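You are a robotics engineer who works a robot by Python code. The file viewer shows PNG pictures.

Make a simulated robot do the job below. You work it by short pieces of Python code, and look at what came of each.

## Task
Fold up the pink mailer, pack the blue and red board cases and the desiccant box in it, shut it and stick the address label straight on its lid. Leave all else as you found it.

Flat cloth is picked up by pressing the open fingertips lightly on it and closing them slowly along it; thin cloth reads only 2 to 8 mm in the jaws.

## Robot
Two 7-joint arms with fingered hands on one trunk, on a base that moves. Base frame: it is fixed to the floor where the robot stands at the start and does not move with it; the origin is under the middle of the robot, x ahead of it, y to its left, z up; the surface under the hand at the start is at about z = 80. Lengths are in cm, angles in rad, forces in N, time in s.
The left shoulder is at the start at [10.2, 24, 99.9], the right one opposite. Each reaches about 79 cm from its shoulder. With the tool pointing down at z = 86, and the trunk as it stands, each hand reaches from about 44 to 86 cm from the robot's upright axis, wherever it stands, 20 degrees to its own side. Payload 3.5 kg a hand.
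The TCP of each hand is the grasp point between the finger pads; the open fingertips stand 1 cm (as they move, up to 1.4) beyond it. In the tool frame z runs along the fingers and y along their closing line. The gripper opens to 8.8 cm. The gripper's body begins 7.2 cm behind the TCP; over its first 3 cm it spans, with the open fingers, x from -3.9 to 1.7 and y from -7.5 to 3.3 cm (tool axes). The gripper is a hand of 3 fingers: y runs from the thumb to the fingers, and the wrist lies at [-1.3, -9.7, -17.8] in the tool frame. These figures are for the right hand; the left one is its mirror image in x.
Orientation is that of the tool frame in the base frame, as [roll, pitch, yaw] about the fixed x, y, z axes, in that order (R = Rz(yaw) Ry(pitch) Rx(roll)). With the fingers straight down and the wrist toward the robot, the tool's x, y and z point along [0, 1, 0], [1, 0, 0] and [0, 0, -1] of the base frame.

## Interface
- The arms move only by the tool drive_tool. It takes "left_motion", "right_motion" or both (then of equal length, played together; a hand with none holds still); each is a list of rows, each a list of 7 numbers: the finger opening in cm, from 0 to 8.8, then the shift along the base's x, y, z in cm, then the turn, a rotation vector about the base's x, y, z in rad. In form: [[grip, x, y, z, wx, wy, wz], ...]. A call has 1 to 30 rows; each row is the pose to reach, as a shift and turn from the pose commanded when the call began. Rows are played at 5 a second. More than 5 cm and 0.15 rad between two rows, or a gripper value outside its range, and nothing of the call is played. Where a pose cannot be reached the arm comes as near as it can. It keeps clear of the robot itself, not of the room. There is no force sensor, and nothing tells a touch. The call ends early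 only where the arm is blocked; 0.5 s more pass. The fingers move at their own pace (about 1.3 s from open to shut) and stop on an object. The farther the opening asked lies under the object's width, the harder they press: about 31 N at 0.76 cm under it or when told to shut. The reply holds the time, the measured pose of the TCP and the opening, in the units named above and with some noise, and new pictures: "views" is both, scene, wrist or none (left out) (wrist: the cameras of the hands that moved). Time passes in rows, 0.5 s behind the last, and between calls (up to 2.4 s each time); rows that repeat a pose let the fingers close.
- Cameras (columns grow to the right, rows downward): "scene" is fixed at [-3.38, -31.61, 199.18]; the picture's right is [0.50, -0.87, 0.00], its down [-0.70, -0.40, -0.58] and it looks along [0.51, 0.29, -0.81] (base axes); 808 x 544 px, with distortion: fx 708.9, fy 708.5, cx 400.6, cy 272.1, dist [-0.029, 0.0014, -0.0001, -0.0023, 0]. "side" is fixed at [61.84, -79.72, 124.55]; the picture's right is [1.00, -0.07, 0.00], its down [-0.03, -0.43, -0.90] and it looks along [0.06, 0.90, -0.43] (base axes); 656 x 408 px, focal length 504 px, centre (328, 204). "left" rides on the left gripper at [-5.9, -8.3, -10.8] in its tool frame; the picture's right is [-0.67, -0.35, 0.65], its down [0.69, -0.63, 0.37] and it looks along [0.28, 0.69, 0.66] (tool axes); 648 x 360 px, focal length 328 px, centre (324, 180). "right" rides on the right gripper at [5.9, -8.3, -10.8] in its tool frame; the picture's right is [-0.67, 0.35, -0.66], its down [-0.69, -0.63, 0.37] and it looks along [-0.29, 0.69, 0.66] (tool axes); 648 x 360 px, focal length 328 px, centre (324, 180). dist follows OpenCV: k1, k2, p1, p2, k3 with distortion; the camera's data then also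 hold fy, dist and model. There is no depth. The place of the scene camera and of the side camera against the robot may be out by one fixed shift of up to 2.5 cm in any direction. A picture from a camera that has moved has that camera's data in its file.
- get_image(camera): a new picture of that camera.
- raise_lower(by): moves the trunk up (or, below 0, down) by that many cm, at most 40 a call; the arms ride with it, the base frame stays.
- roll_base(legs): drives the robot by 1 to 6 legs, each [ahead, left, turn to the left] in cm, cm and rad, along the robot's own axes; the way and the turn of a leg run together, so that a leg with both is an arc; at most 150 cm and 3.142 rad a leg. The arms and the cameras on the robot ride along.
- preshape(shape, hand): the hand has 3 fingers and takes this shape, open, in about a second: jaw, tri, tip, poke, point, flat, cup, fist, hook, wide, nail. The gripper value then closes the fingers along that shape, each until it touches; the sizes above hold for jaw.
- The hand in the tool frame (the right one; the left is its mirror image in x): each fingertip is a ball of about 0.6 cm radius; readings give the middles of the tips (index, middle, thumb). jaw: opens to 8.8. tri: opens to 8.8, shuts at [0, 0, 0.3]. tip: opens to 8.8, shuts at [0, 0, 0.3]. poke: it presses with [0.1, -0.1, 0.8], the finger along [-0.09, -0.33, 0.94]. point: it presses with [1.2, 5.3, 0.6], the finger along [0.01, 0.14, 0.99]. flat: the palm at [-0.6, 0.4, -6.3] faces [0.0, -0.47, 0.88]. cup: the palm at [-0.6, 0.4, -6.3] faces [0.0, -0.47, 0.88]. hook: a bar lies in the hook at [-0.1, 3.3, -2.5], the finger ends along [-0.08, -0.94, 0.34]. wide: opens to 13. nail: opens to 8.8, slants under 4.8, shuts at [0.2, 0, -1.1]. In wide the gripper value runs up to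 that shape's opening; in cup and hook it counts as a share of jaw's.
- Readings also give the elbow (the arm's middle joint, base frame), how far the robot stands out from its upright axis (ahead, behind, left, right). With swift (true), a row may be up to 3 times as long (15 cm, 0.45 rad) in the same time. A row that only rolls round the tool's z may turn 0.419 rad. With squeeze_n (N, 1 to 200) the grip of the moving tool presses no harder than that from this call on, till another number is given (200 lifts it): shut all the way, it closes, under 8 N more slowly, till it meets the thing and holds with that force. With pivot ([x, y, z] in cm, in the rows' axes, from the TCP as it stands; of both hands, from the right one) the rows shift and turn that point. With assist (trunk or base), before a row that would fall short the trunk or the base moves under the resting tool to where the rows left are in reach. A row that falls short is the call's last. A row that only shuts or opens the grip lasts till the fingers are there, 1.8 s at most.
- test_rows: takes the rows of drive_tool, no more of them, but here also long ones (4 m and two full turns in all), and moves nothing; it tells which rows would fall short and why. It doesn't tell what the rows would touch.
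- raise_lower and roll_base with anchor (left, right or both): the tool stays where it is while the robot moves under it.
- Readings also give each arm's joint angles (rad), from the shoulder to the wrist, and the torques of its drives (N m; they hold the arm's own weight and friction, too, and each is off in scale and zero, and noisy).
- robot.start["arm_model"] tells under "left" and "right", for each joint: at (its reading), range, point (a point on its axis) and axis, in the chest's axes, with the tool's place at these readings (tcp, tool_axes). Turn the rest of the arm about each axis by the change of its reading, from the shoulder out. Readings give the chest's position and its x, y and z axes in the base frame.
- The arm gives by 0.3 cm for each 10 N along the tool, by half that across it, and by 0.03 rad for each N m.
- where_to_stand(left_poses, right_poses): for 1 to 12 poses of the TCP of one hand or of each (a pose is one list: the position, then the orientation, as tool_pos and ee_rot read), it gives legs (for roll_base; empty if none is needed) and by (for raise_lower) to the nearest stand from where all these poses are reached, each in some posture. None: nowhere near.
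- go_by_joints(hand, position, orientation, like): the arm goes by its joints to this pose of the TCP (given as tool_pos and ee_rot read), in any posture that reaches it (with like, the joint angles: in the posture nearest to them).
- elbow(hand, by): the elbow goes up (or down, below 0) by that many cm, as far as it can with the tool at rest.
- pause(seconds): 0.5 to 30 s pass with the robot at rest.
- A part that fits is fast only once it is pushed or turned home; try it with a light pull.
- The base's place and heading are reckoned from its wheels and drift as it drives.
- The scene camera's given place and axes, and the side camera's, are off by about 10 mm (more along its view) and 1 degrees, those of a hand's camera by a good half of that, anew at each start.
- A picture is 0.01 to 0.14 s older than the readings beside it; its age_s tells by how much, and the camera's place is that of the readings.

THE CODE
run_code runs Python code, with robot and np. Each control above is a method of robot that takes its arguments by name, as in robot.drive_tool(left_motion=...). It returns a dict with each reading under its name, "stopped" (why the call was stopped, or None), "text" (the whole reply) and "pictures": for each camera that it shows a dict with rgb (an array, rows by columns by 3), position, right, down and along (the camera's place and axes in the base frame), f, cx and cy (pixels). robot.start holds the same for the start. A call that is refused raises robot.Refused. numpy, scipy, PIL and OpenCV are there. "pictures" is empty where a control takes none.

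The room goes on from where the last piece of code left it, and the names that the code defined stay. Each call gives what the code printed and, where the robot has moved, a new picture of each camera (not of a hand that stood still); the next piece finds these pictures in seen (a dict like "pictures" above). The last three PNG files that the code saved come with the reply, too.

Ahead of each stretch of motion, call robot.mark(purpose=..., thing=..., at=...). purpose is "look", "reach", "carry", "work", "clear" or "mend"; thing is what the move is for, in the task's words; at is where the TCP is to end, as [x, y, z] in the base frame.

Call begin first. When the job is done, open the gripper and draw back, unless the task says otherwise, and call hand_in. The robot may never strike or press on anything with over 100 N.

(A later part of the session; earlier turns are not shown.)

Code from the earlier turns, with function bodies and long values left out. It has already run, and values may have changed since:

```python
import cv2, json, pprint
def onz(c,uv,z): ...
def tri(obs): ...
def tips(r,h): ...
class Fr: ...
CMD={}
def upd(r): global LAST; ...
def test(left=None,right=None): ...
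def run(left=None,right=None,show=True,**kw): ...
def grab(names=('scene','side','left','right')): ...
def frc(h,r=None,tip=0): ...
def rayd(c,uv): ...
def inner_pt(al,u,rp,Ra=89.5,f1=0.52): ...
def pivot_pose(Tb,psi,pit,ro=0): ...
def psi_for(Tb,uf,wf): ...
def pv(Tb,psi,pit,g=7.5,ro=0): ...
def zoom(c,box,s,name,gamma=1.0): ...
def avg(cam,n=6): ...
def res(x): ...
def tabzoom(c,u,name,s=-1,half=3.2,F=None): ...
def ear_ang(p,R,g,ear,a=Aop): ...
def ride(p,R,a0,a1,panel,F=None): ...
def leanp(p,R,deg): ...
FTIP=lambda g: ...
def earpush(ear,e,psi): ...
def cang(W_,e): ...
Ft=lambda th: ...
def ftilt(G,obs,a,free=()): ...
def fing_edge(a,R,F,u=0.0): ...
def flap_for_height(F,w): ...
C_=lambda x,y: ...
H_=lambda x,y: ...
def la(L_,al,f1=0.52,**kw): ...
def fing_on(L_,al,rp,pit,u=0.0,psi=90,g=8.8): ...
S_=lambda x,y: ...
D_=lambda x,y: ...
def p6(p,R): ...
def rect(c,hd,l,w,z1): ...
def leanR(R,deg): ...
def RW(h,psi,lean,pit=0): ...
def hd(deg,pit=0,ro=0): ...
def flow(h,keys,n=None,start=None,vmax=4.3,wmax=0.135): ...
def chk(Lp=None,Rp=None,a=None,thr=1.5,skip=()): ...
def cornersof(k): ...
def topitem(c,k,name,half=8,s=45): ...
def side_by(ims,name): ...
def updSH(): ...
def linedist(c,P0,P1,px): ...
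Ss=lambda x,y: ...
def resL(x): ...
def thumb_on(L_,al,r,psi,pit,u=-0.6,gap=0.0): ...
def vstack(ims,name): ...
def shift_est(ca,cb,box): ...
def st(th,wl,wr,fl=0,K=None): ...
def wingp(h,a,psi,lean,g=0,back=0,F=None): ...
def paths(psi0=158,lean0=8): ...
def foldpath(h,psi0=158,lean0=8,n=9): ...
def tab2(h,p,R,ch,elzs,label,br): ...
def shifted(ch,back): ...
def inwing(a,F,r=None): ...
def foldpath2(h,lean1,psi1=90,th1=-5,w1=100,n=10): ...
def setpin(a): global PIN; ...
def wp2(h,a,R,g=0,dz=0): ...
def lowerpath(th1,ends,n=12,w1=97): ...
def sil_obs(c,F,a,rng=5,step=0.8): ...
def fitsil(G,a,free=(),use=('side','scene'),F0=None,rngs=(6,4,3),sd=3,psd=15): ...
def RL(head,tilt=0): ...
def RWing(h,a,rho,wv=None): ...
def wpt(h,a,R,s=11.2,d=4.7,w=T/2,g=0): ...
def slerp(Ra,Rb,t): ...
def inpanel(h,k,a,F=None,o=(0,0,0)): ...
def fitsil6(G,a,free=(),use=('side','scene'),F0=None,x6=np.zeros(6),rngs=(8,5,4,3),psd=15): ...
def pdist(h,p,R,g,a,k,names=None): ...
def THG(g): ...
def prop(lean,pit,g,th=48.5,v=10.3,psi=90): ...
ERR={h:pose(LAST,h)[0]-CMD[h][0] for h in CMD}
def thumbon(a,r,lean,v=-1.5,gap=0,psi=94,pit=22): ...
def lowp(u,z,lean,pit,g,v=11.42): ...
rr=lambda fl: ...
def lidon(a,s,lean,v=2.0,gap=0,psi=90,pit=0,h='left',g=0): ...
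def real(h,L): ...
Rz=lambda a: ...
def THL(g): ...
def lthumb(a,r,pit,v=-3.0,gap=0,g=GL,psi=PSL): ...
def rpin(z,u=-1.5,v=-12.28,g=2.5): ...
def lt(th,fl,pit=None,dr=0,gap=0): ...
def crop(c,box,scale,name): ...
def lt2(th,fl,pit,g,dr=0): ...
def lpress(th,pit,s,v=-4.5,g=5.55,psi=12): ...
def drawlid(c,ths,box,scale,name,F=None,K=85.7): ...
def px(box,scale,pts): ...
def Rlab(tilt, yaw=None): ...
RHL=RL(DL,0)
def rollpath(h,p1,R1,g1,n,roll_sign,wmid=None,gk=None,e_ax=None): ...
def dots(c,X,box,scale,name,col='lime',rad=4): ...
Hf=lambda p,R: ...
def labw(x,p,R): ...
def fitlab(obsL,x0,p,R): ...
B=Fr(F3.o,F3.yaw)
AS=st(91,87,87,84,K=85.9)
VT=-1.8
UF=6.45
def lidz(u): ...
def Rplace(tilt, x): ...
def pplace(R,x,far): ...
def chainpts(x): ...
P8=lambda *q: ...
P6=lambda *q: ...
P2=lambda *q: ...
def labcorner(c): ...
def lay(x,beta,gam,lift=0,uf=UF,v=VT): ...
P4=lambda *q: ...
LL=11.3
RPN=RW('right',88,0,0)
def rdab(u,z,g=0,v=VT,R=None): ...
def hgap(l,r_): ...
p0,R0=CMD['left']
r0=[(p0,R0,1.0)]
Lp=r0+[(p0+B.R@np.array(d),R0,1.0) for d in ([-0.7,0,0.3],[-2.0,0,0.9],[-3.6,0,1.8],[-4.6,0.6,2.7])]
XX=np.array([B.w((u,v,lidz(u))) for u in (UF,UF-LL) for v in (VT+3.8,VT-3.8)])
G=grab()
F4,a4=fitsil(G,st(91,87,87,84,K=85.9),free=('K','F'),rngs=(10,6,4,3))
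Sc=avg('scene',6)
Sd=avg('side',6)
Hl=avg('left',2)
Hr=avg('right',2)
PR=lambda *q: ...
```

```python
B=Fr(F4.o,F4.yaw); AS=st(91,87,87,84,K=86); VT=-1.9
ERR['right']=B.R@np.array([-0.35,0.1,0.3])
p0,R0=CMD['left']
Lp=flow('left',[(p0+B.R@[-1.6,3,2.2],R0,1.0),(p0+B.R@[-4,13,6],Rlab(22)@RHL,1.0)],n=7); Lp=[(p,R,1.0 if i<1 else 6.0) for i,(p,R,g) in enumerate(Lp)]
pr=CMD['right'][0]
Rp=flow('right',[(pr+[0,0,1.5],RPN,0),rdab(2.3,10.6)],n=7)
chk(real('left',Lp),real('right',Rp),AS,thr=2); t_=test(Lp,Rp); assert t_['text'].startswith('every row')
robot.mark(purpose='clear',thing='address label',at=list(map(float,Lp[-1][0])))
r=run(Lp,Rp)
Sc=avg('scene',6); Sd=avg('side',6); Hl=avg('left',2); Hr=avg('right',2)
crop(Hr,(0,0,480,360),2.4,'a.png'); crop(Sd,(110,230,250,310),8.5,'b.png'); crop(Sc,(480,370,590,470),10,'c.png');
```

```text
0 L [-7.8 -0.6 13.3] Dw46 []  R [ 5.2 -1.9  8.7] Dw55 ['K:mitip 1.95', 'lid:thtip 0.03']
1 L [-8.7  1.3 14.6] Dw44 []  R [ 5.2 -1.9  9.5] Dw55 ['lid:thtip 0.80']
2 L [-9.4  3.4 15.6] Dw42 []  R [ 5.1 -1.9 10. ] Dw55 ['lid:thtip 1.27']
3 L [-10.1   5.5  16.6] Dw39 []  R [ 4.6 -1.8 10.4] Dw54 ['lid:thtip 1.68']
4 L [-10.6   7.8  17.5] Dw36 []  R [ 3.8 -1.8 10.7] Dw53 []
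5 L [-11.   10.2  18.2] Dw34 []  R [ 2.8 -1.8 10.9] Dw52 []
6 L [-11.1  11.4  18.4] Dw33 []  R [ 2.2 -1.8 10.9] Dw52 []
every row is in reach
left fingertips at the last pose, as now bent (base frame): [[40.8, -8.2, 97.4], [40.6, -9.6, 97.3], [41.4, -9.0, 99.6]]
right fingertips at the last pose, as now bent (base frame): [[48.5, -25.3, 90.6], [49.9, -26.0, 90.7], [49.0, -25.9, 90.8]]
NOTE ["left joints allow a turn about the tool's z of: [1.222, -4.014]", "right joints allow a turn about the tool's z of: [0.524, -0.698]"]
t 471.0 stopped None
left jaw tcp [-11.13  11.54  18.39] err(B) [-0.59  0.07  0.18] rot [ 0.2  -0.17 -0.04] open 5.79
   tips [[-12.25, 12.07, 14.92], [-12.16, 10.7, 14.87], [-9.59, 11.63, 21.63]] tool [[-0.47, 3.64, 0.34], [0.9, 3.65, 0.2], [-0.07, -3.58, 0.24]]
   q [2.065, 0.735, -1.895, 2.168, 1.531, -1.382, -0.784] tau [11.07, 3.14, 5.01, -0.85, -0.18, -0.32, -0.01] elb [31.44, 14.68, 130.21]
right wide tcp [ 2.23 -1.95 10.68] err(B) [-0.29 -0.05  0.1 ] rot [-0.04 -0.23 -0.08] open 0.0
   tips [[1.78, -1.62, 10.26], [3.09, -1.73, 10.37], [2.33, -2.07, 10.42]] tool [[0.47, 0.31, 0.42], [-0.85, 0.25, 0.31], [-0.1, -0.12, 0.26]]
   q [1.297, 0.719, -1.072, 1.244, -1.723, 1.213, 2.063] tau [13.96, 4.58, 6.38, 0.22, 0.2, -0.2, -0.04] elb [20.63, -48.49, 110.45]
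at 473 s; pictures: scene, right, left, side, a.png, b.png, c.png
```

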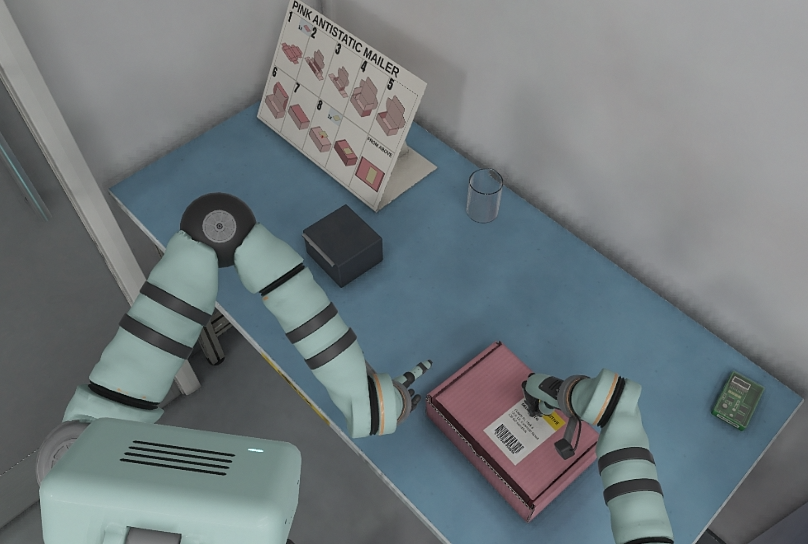

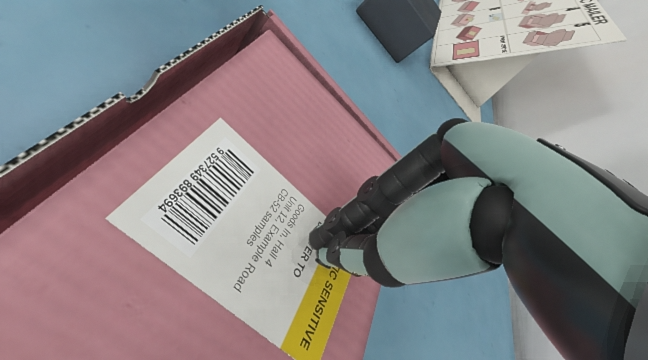

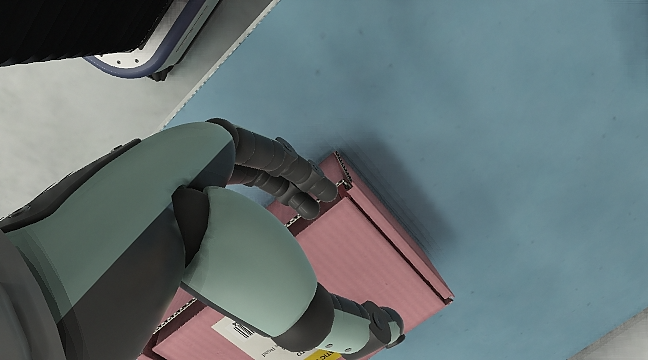

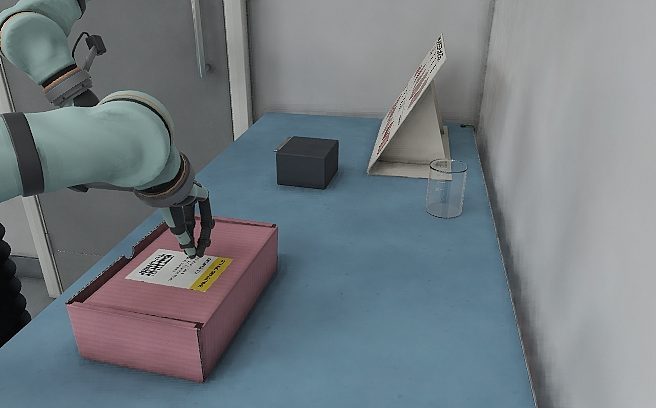

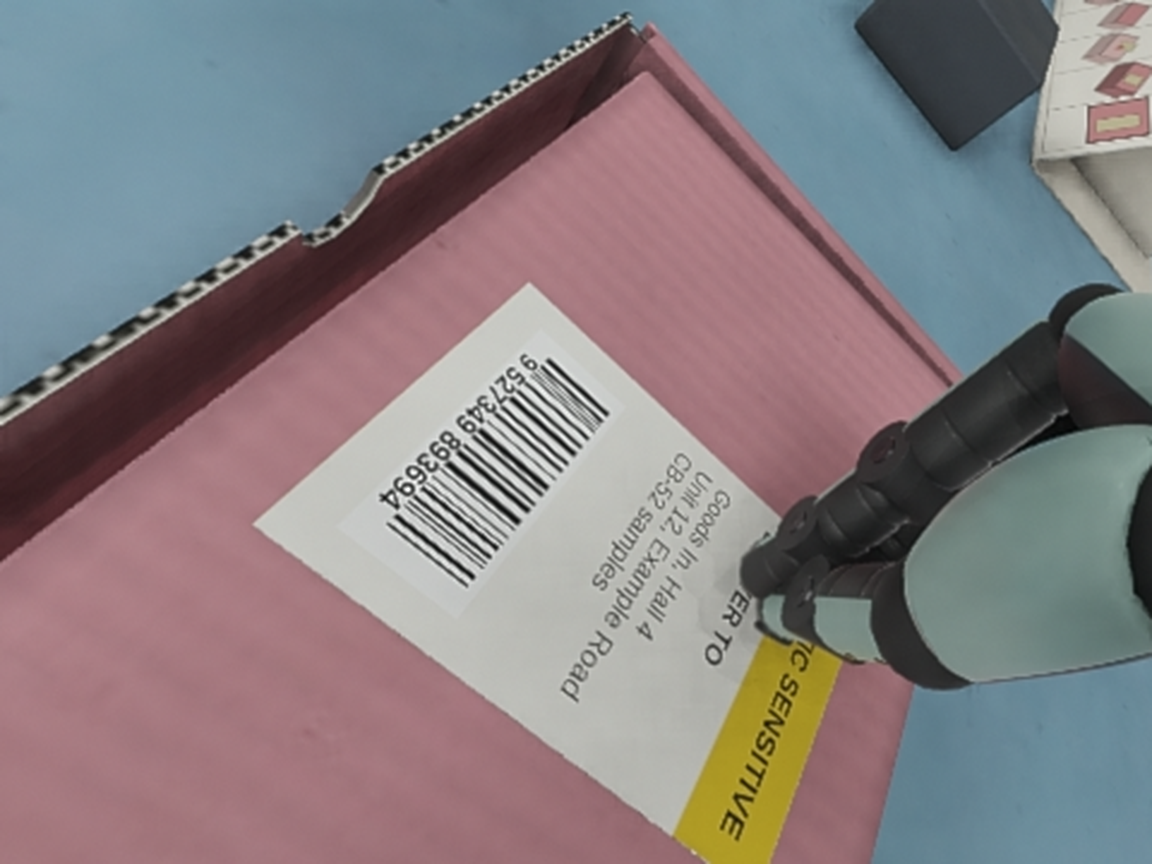

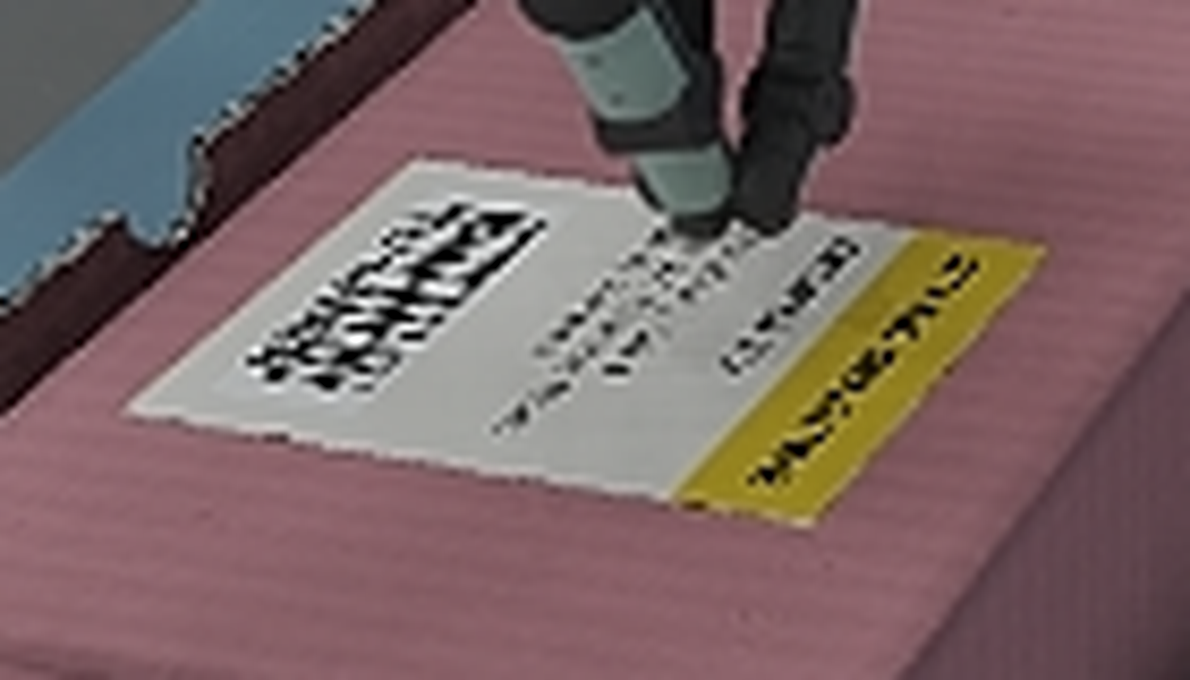

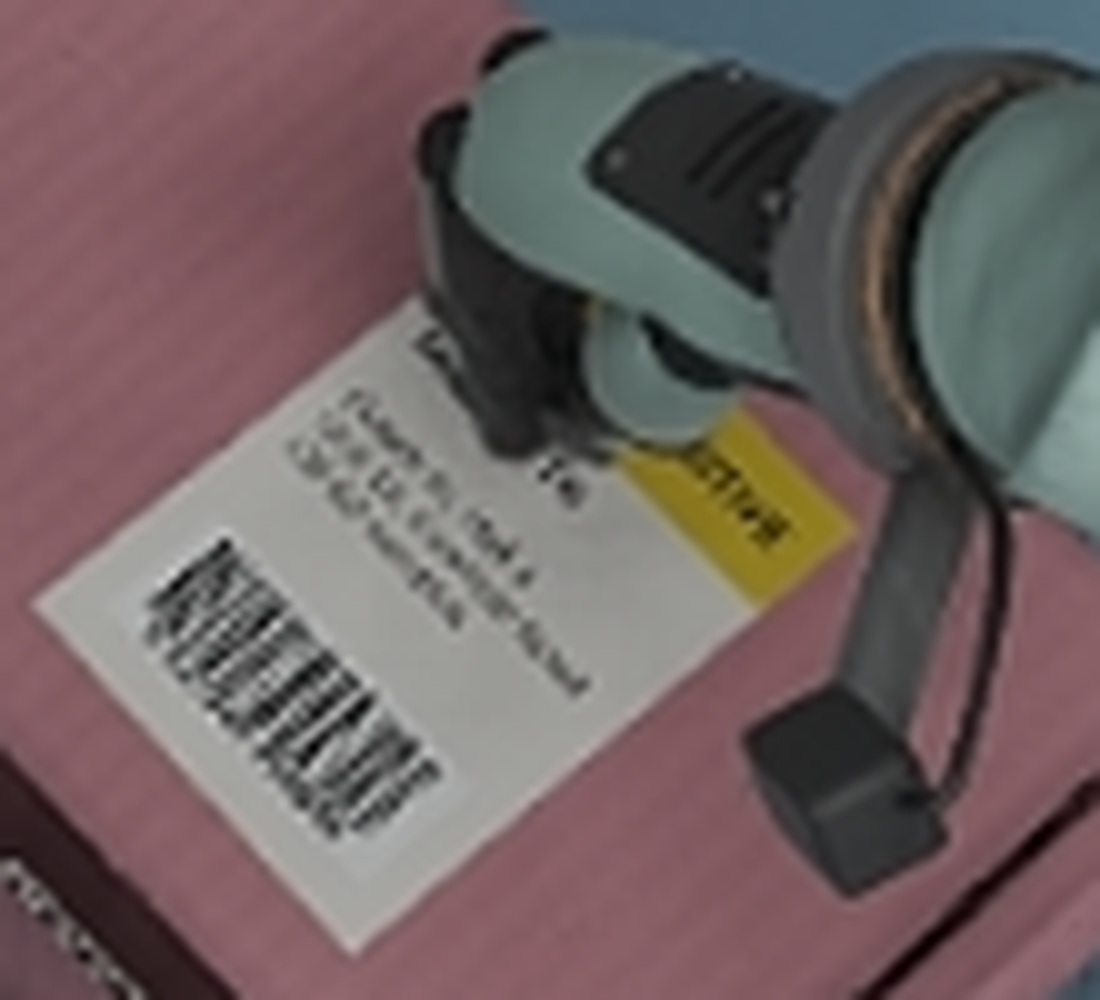

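```python
G=grab(); F4,a4=fitsil(G,st(91,87,87,84,K=86),free=('K','F'))
P85=lambda *q:px((110,230),8.5,[q])[0]; P10=lambda *q:px((480,370),10,[q])[0]
O=dict(nearL=[(Hr,PR(529,282)),(Sd,P85(413,157)),(Sc,P10(30,604))],nearR=[(Hr,PR(252,524)),(Sd,P85(120,413)),(Sc,P10(354,959))],farR=[(Sd,P85(812,526)),(Sc,P10(859,530))])
for k,o in O.items():
    X,e=tri(o); print(k,F4.l(X).round(2),e)
print('farL',F4.l(onz(Sd,P85(1049,246),F4.o[2]+7.85)).round(2))
```

```text
n 334 rms 0.58 vs B [-0.02  0.01  0.  ] 0.08 {'K': 85.8, 'F': 86.1} theta 90.8
nearL [-5.31  2.01  7.61] [array([ 2.7, -1.5]), array([0.1, 0.5]), array([0.1, 0.7])]
nearR [-5.51 -5.64  7.66] [array([ 3.3, -1.1]), array([-0.2,  0.1]), array([0.2, 0.5])]
farR [ 5.87 -5.86  7.96] [array([ 0.3, -0.2]), array([0. , 0.2])]
farL [5.91 1.97 7.85]
at 475 s; pictures: none, as the robot has not moved
```

```python
B=Fr(F4.o,F4.yaw); VT=-1.88
ERR['right']=B.R@np.array([-0.33,0.02,0.3])
lz=lambda u:7.76-(5.85-u)*0.024
def dabs(us,g,pz=0.3,up=1.9,first=True,v=VT):
    out=[]
    for i,u in enumerate(us):
        if i or not first: out+=[rdab(u,lz(u)+up,g,v)]
        out+=[rdab(u,lz(u)+1.0,g,v),rdab(u,lz(u)+pz,g,v),rdab(u,lz(u)+pz,g,v)]
        if i<len(us)-1: out+=[rdab(u,lz(u)+up,g,v)]
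    return out
Rp=dabs([2.1,-1.5,-4.3],0)
print(min(hgap((CMD['left'][0],CMD['left'][1],6),q) for q in Rp)); t_=test(None,Rp); assert t_['text'].startswith('every row')
robot.mark(purpose='work',thing='address label',at=list(map(float,Rp[-1][0])))
r=run(None,Rp); print(frc('right'))
Sc=avg('scene',4); Sd=avg('side',4); Hr=avg('right',2)
crop(Hr,(100,60,580,360),2.4,'a.png'); crop(Sd,(110,230,250,310),8.5,'b.png');
```

```text
10.5
every row is in reach
right fingertips at the last pose, as now bent (base frame): [[42.2, -23.2, 87.9], [43.6, -23.6, 87.8], [42.8, -23.7, 88.0]]
NOTE ["right joints allow a turn about the tool's z of: [0.698, -3.491]"]
t 479.9 stopped None
left jaw tcp [-11.13  11.54  18.35] err(B) [-0.62  0.07  0.14] rot [ 0.2  -0.17 -0.1 ] open 5.79
   tips [[-12.24, 12.08, 14.88], [-12.16, 10.7, 14.83], [-9.59, 11.63, 21.59]] tool [[-0.47, 3.64, 0.34], [0.9, 3.65, 0.2], [-0.07, -3.58, 0.24]]
   q [2.063, 0.735, -1.895, 2.164, 1.531, -1.381, -0.785] tau [11.78, 3.45, 5.23, -0.88, -0.1, -0.27, 0.02] elb [31.44, 14.68, 130.21]
right wide tcp [-4.34 -1.65  8.45] err(B) [-0.24  0.24  0.65] rot [ 0.07 -0.58 -0.08] open 0.0
   tips [[-4.77, -1.57, 8.11], [-3.48, -1.43, 8.15], [-4.14, -1.65, 8.36]] tool [[0.43, 0.07, 0.34], [-0.85, 0.25, 0.31], [-0.2, 0.01, 0.09]]
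   q [1.189, 0.81, -1.091, 1.576, -1.848, 1.096, 2.337] tau [9.42, 5.25, 3.25, 0.32, -0.19, 0.36, 0.04] elb [18.18, -51.24, 108.82]
[1.49 1.62 6.98]
at 480 s; pictures: scene, right, side, a.png, b.png
```

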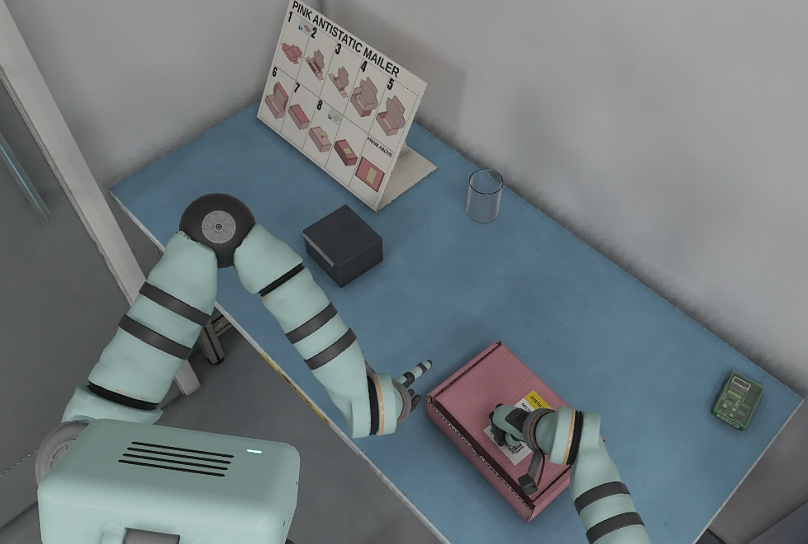

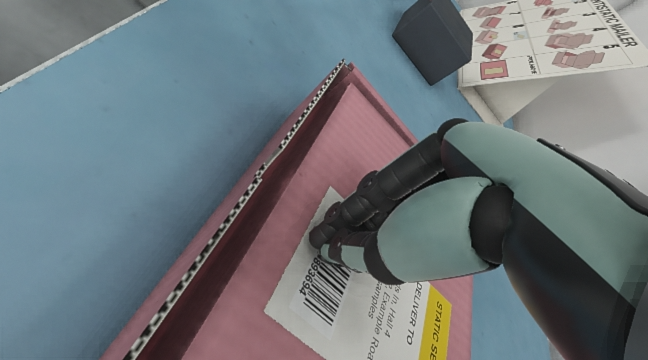

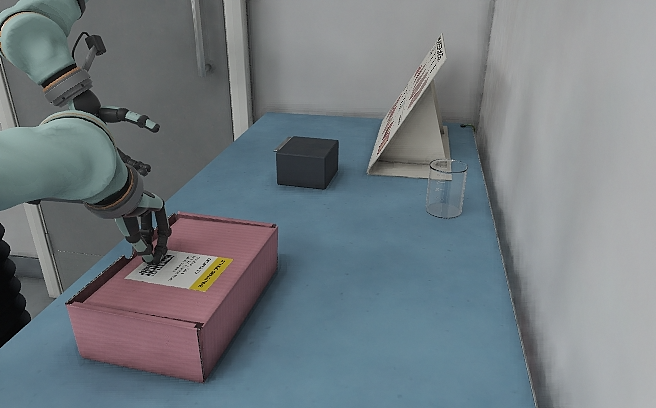

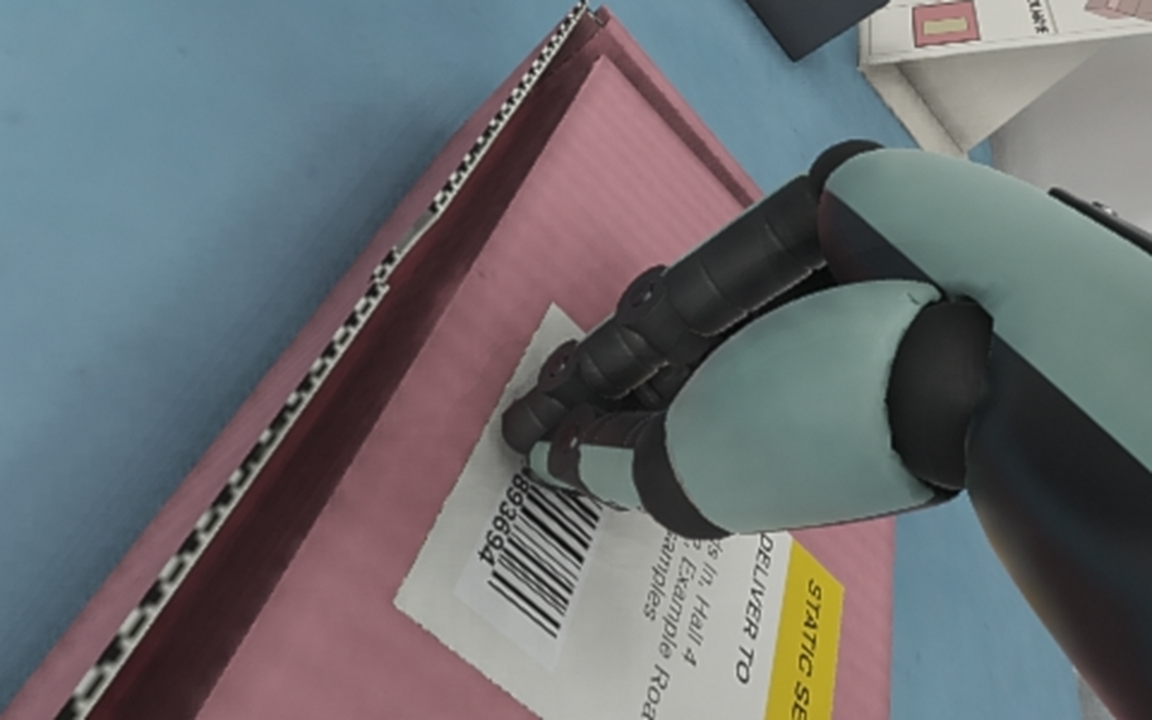

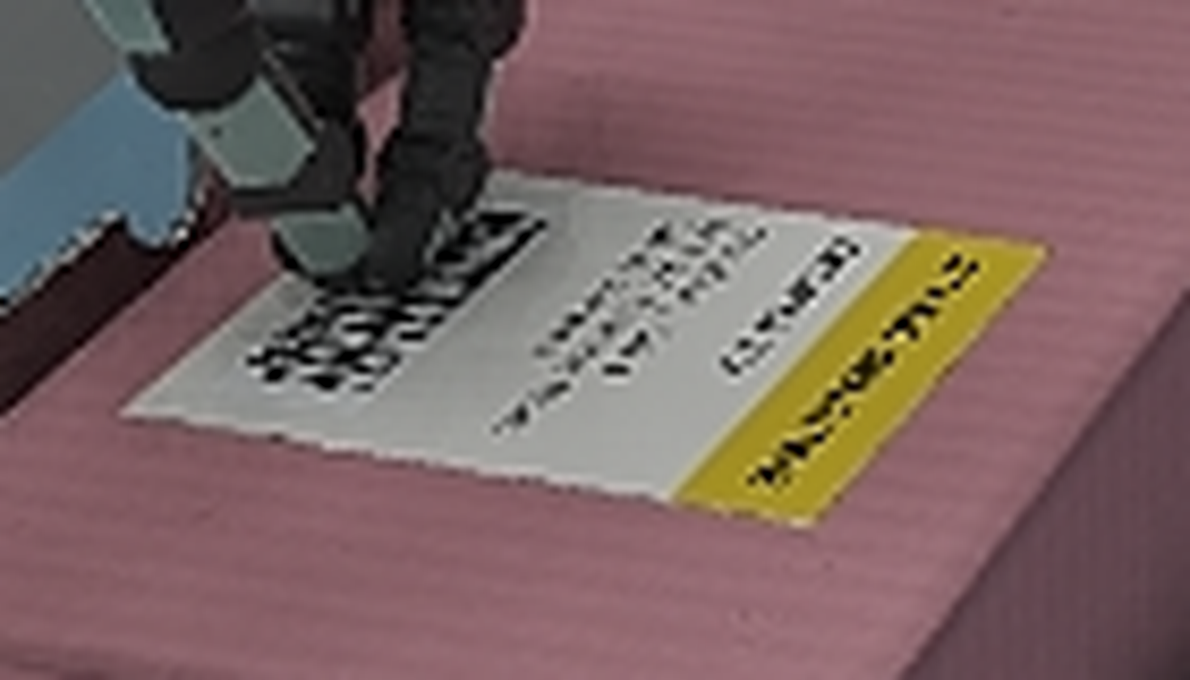

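```python
ERR['right']=B.R@np.array([-0.3,0.12,0.3])
RPN=RW('right',89,0,0.8); GS=4.2
Rp=[rdab(-4.3,lz(-4.3)+1.9,0),rdab(-3.6,lz(-3.6)+2.6,GS),rdab(-2.6,lz(-2.6)+2.6,GS),rdab(-1.8,lz(-1.8)+2.3,GS)]+dabs([-1.5,-4.3],GS,pz=0.1,first=False)
Rp+=[rdab(-4.3,lz(-4.3)+1.9,GS),rdab(-1.1,lz(-1.1)+2.4,GS)]+dabs([2.0],GS,pz=0.15,first=False)
print(len(Rp),min(hgap((CMD['left'][0],CMD['left'][1],6),q) for q in Rp)); t_=test(None,Rp); assert t_['text'].startswith('every row')
robot.mark(purpose='work',thing='address label',at=list(map(float,Rp[-1][0])))
r=run(None,Rp); print(frc('right'))
Sc=avg('scene',4); Sd=avg('side',6); Hr=avg('right',2)
crop(Hr,(50,60,530,360),2.4,'a.png'); crop(Sd,(110,230,250,310),8.5,'b.png');
```

```text
19 10.1
every row is in reach
right fingertips at the last pose, as now bent (base frame): [[48.1, -25.4, 87.9], [49.4, -25.8, 87.9], [48.7, -25.8, 88.1]]
NOTE ["right joints allow a turn about the tool's z of: [0.524, -0.698]"]
t 484.2 stopped None
left jaw tcp [-11.35  11.36  18.43] err(B) [-0.84 -0.1   0.22] rot [ 0.2  -0.17 -0.1 ] open 5.79
   tips [[-12.47, 11.9, 14.96], [-12.38, 10.53, 14.91], [-9.81, 11.46, 21.67]] tool [[-0.47, 3.64, 0.34], [0.9, 3.65, 0.2], [-0.07, -3.58, 0.24]]
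   q [2.061, 0.733, -1.895, 2.164, 1.529, -1.379, -0.787] tau [11.59, 3.73, 5.24, -1.17, -0.13, -0.27, 0.0] elb [31.44, 14.68, 130.21]
right wide tcp [ 1.91 -1.86  8.61] err(B) [-0.26  0.14  0.81] rot [-0.32 -0.39 -0.33] open 4.23
   tips [[1.43, 0.8, 8.32], [2.87, 0.84, 8.25], [1.85, -4.59, 8.46]] tool [[0.54, 2.65, 0.31], [-0.9, 2.72, 0.39], [-0.01, -2.73, 0.13]]
   q [1.262, 0.696, -1.079, 1.222, -1.716, 1.178, 2.033] tau [8.36, 4.02, 1.62, -0.55, -0.69, -0.02, -0.05] elb [20.54, -48.21, 109.27]
[-0.27 -1.39 11.96]
at 484 s; pictures: scene, right, side, a.png, b.png
```

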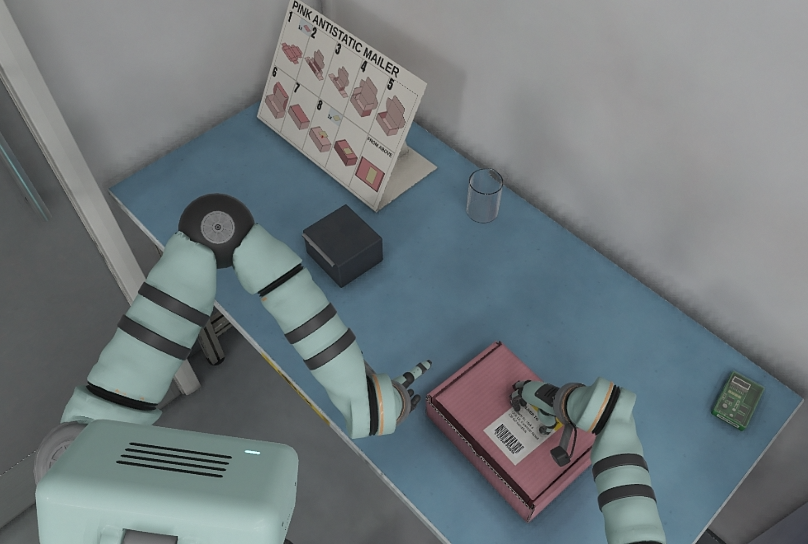

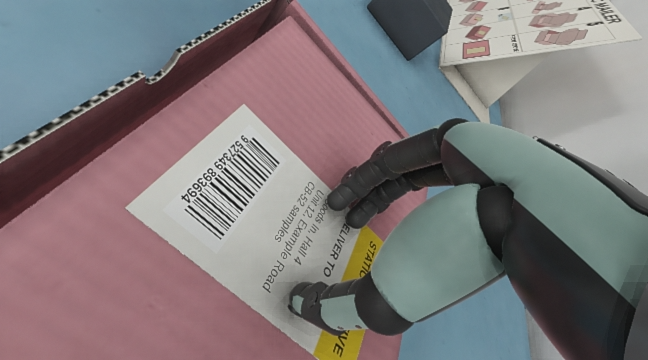

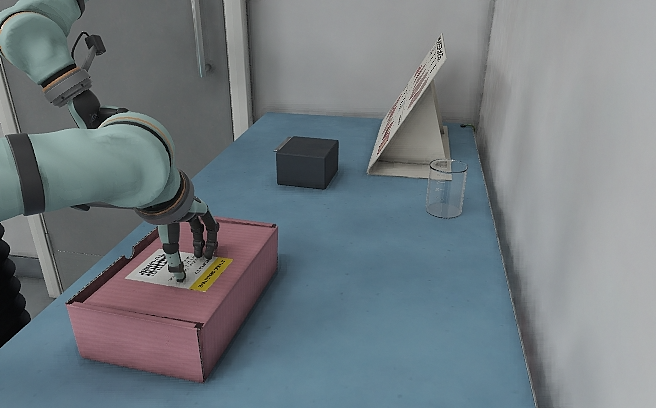

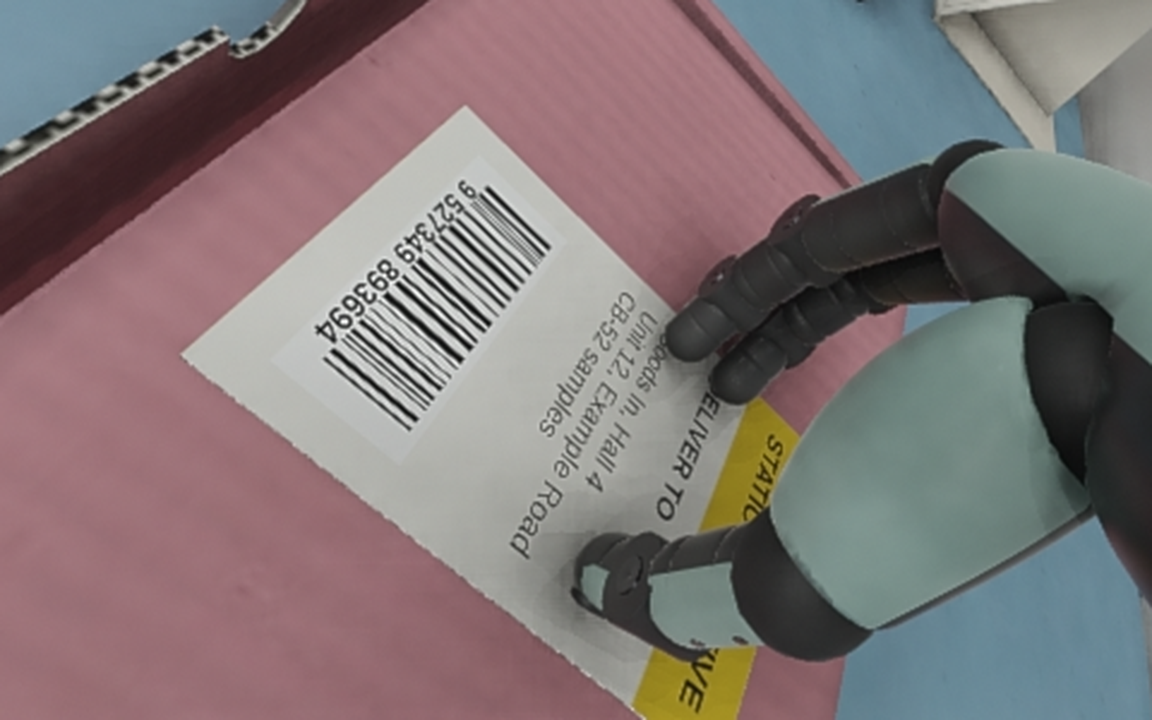

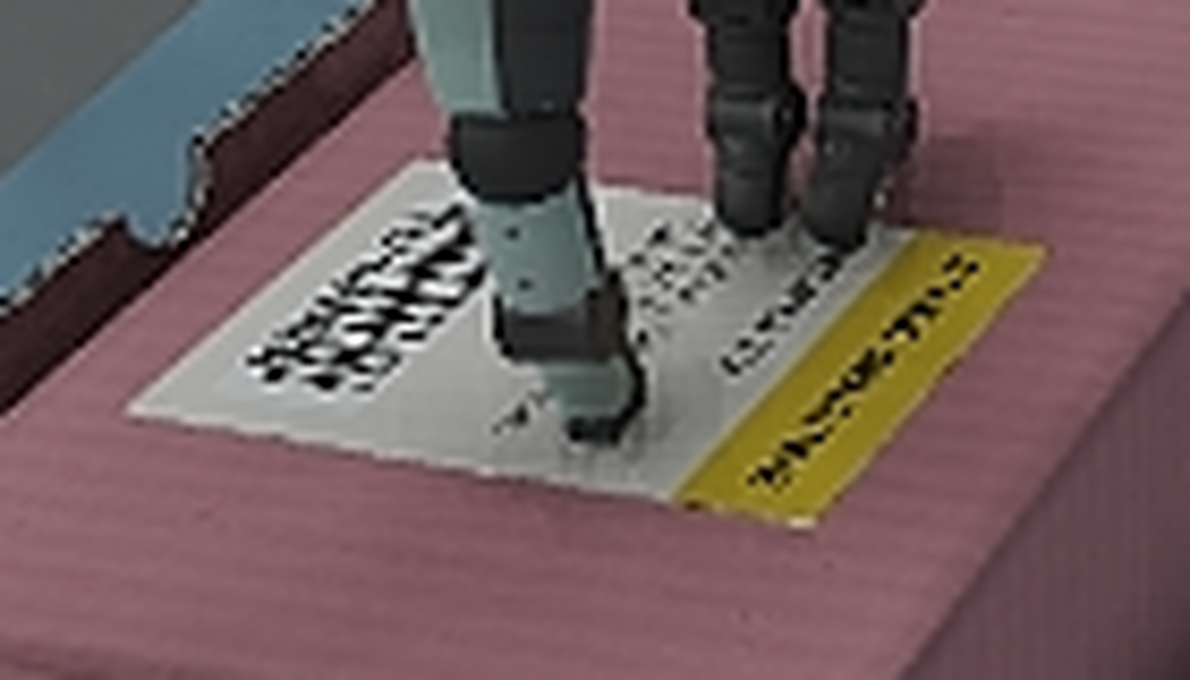

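```python
Sd0,Sc0=Sd,Sc
Rp=[rdab(2.4,lz(2.4)+0.28,GS),rdab(2.9,lz(2.9)+0.3,GS),rdab(3.3,lz(3.3)+0.3,GS)]
robot.mark(purpose='work',thing='address label',at=list(map(float,Rp[-1][0])))
r=run(None,Rp); print(frc('right'))
Sc=avg('scene',4); Sd=avg('side',6); Hr=avg('right',2)
def sh(c0,c1,box):
    a=cv2.cvtColor(c0['rgb'],cv2.COLOR_RGB2GRAY)[box[1]:box[3],box[0]:box[2]].astype(np.float32); b=cv2.cvtColor(c1['rgb'],cv2.COLOR_RGB2GRAY)[box[1]:box[3],box[0]:box[2]].astype(np.float32)
    M=np.eye(2,3,dtype=np.float32)
    try:
        a_=cv2.GaussianBlur(a,(0,0),1.5); b_=cv2.GaussianBlur(b,(0,0),1.5); cc,M=cv2.findTransformECC(a_,b_,M,cv2.MOTION_TRANSLATION,(3,100,1e-5)); return M[:,2].round(2),round(cc,3)
    except Exception as e: return 'fail'
print('label',sh(Sd0,Sd,(115,250,160,290)),'box',sh(Sd0,Sd,(55,285,115,375)),sh(Sd0,Sd,(180,310,230,390)))
crop(Hr,(50,60,530,360),2.4,'a.png'); crop(Sd,(110,230,250,310),8.5,'b.png');
```

```text
NOTE ["right joints allow a turn about the tool's z of: [0.524, -0.524]"]
t 485.3 stopped None
left jaw tcp [-11.39  11.38  18.46] err(B) [-0.88 -0.08  0.25] rot [ 0.14 -0.18  0.07] open 5.79
   tips [[-12.51, 11.91, 14.99], [-12.42, 10.54, 14.94], [-9.85, 11.49, 21.7]] tool [[-0.47, 3.64, 0.34], [0.9, 3.65, 0.2], [-0.07, -3.58, 0.24]]
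   q [2.061, 0.735, -1.895, 2.162, 1.531, -1.379, -0.789] tau [11.21, 3.45, 5.27, -1.15, -0.13, -0.22, -0.05] elb [30.95, 14.61, 130.23]
right wide tcp [ 2.98 -1.77  8.64] err(B) [-0.49  0.15  0.66] rot [ 0.03 -0.34 -0.27] open 4.19
   tips [[2.5, 0.89, 8.37], [3.97, 0.87, 8.38], [2.95, -4.53, 8.42]] tool [[0.54, 2.65, 0.31], [-0.93, 2.66, 0.31], [-0.03, -2.76, 0.18]]
   q [1.278, 0.668, -1.073, 1.14, -1.691, 1.197, 1.969] tau [9.07, 6.24, 2.73, -1.71, -1.22, -0.71, -0.23] elb [21.36, -47.39, 109.34]
[-4.06  0.3  10.54]
label (array([0.63, 0.23], dtype=float32), 0.987) box (array([ 0.46, -0.  ], dtype=float32), 0.951) (array([0.14, 0.11], dtype=float32), 0.996)
at 485 s; pictures: scene, right, side, a.png, b.png
```

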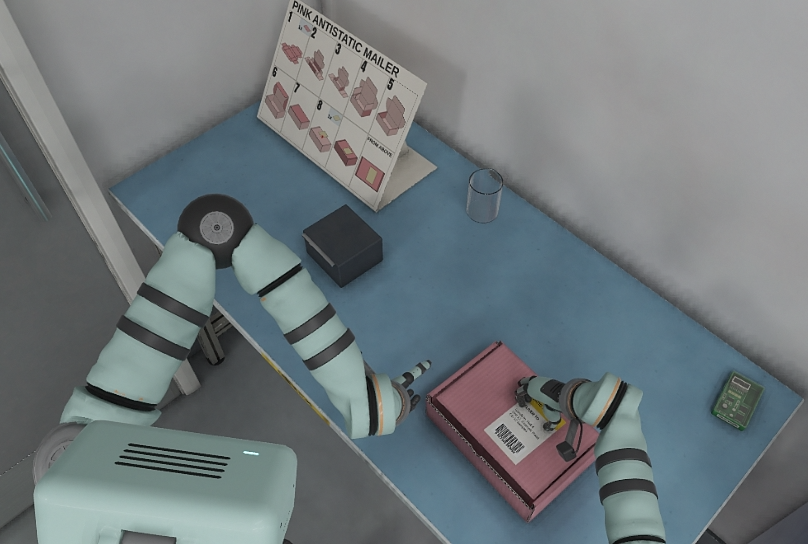

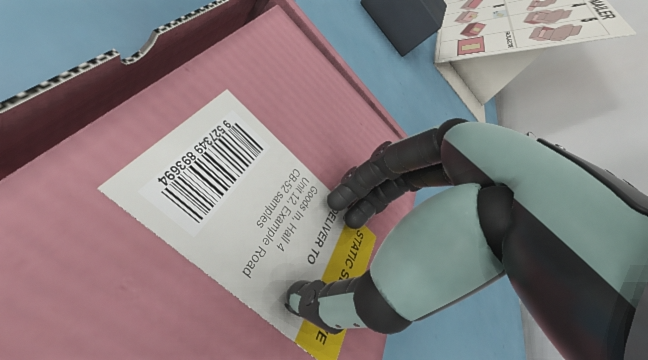

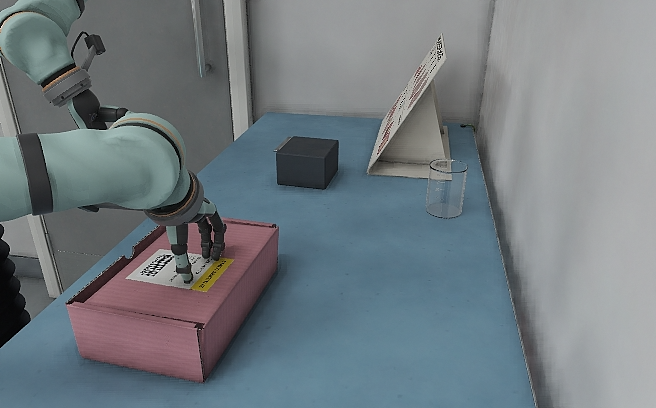

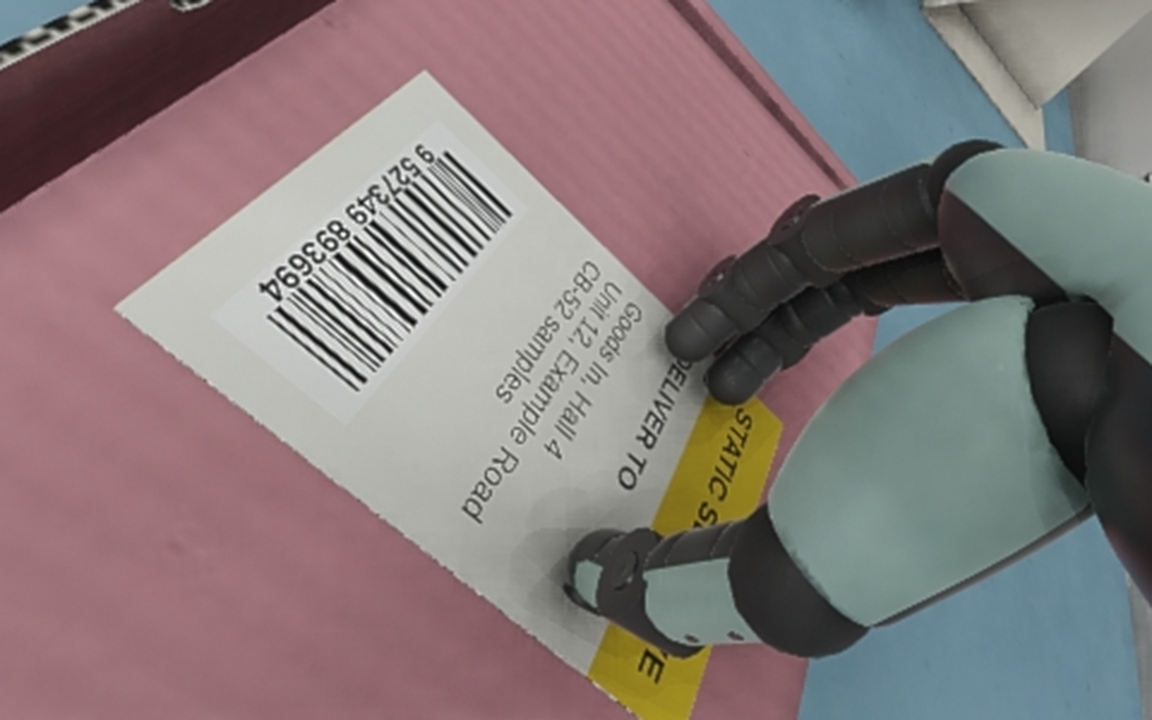

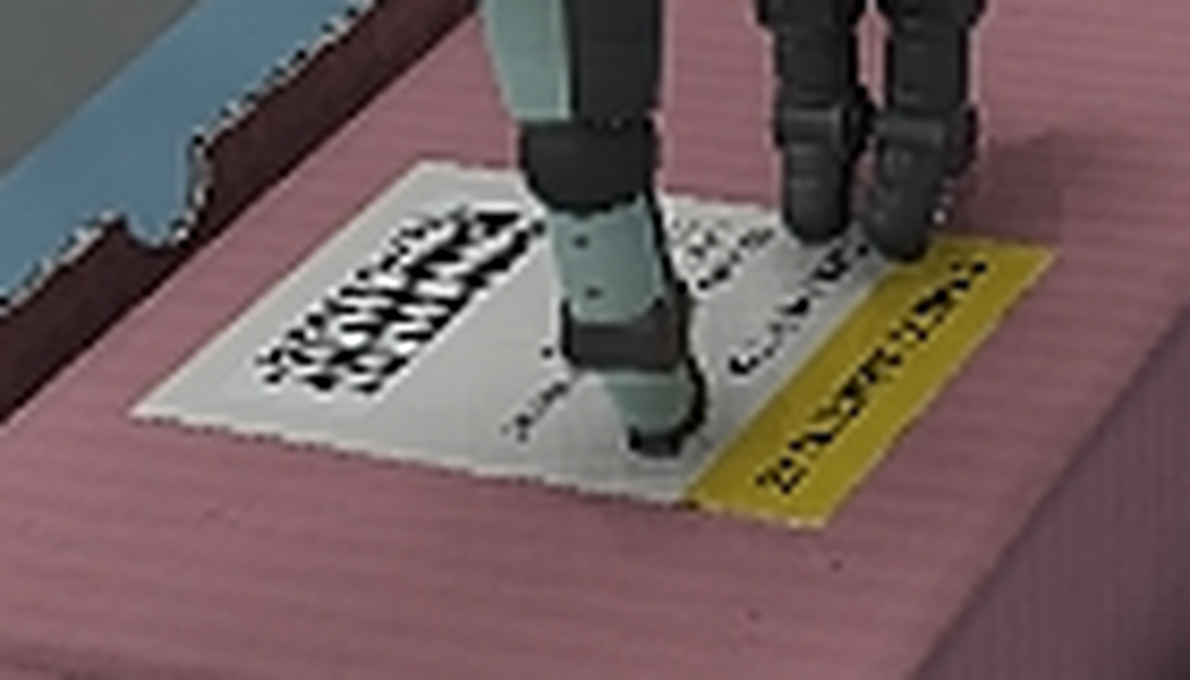

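```python
R2=RW('right',89,0,2.2)
Rp=[rdab(4.1,lz(4.1)+0.33,GS),rdab(4.8,lz(4.8)+0.33,GS),rdab(5.05,lz(5.05)+0.3,GS),rdab(5.05,lz(5.05)+0.25,GS,R=R2)]
Rp+=[rdab(u,lz(u)+0.28,GS,R=R2) for u in (4.3,3.1,1.8,0.5,-0.8,-2.1,-3.3,-4.2,-4.55)]
t_=test(None,Rp); assert t_['text'].startswith('every row')
robot.mark(purpose='work',thing='address label',at=list(map(float,Rp[-1][0])))
r=run(None,Rp); print(frc('right'))
Sc=avg('scene',4); Sd=avg('side',6); Hr=avg('right',2)
print('box',sh(Sd0,Sd,(55,285,115,375)),sh(Sd0,Sd,(180,310,230,390)))
crop(Hr,(100,60,580,360),2.4,'a.png'); crop(Sd,(110,230,250,310),8.5,'b.png');
```

```text
every row is in reach
right fingertips at the last pose, as now bent (base frame): [[42.8, -20.8, 88.0], [44.1, -21.3, 88.0], [41.3, -26.1, 87.9]]
NOTE ["right joints allow a turn about the tool's z of: [0.698, -6.283]"]
t 488.4 stopped None
left jaw tcp [-11.3   11.35  18.44] err(B) [-0.79 -0.11  0.23] rot [ 0.19 -0.11 -0.1 ] open 5.79
   tips [[-12.42, 11.89, 14.97], [-12.33, 10.52, 14.92], [-9.75, 11.45, 21.68]] tool [[-0.47, 3.64, 0.34], [0.9, 3.65, 0.2], [-0.07, -3.58, 0.24]]
   q [2.063, 0.735, -1.895, 2.166, 1.531, -1.381, -0.785] tau [11.81, 3.44, 5.27, -0.91, -0.14, -0.27, -0.01] elb [31.3, 14.88, 130.49]
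right wide tcp [-4.71 -1.82  8.61] err(B) [-0.33  0.11  0.84] rot [-0.34 -0.57 -0.1 ] open 4.18
   tips [[-5.2, 0.85, 8.38], [-3.77, 0.91, 8.34], [-4.97, -4.53, 8.28]] tool [[0.54, 2.65, 0.31], [-0.88, 2.74, 0.37], [0.21, -2.72, 0.24]]
   q [1.168, 0.824, -1.077, 1.59, -1.82, 1.075, 2.307] tau [6.99, 3.54, 1.67, 0.59, 0.16, 0.75, 0.09] elb [17.31, -51.83, 108.72]
[ 3.88 -1.13 10.32]
box (array([0.55, 0.19], dtype=float32), 0.92) (array([0.12, 0.27], dtype=float32), 0.976)
at 488 s; pictures: scene, right, side, a.png, b.png
```

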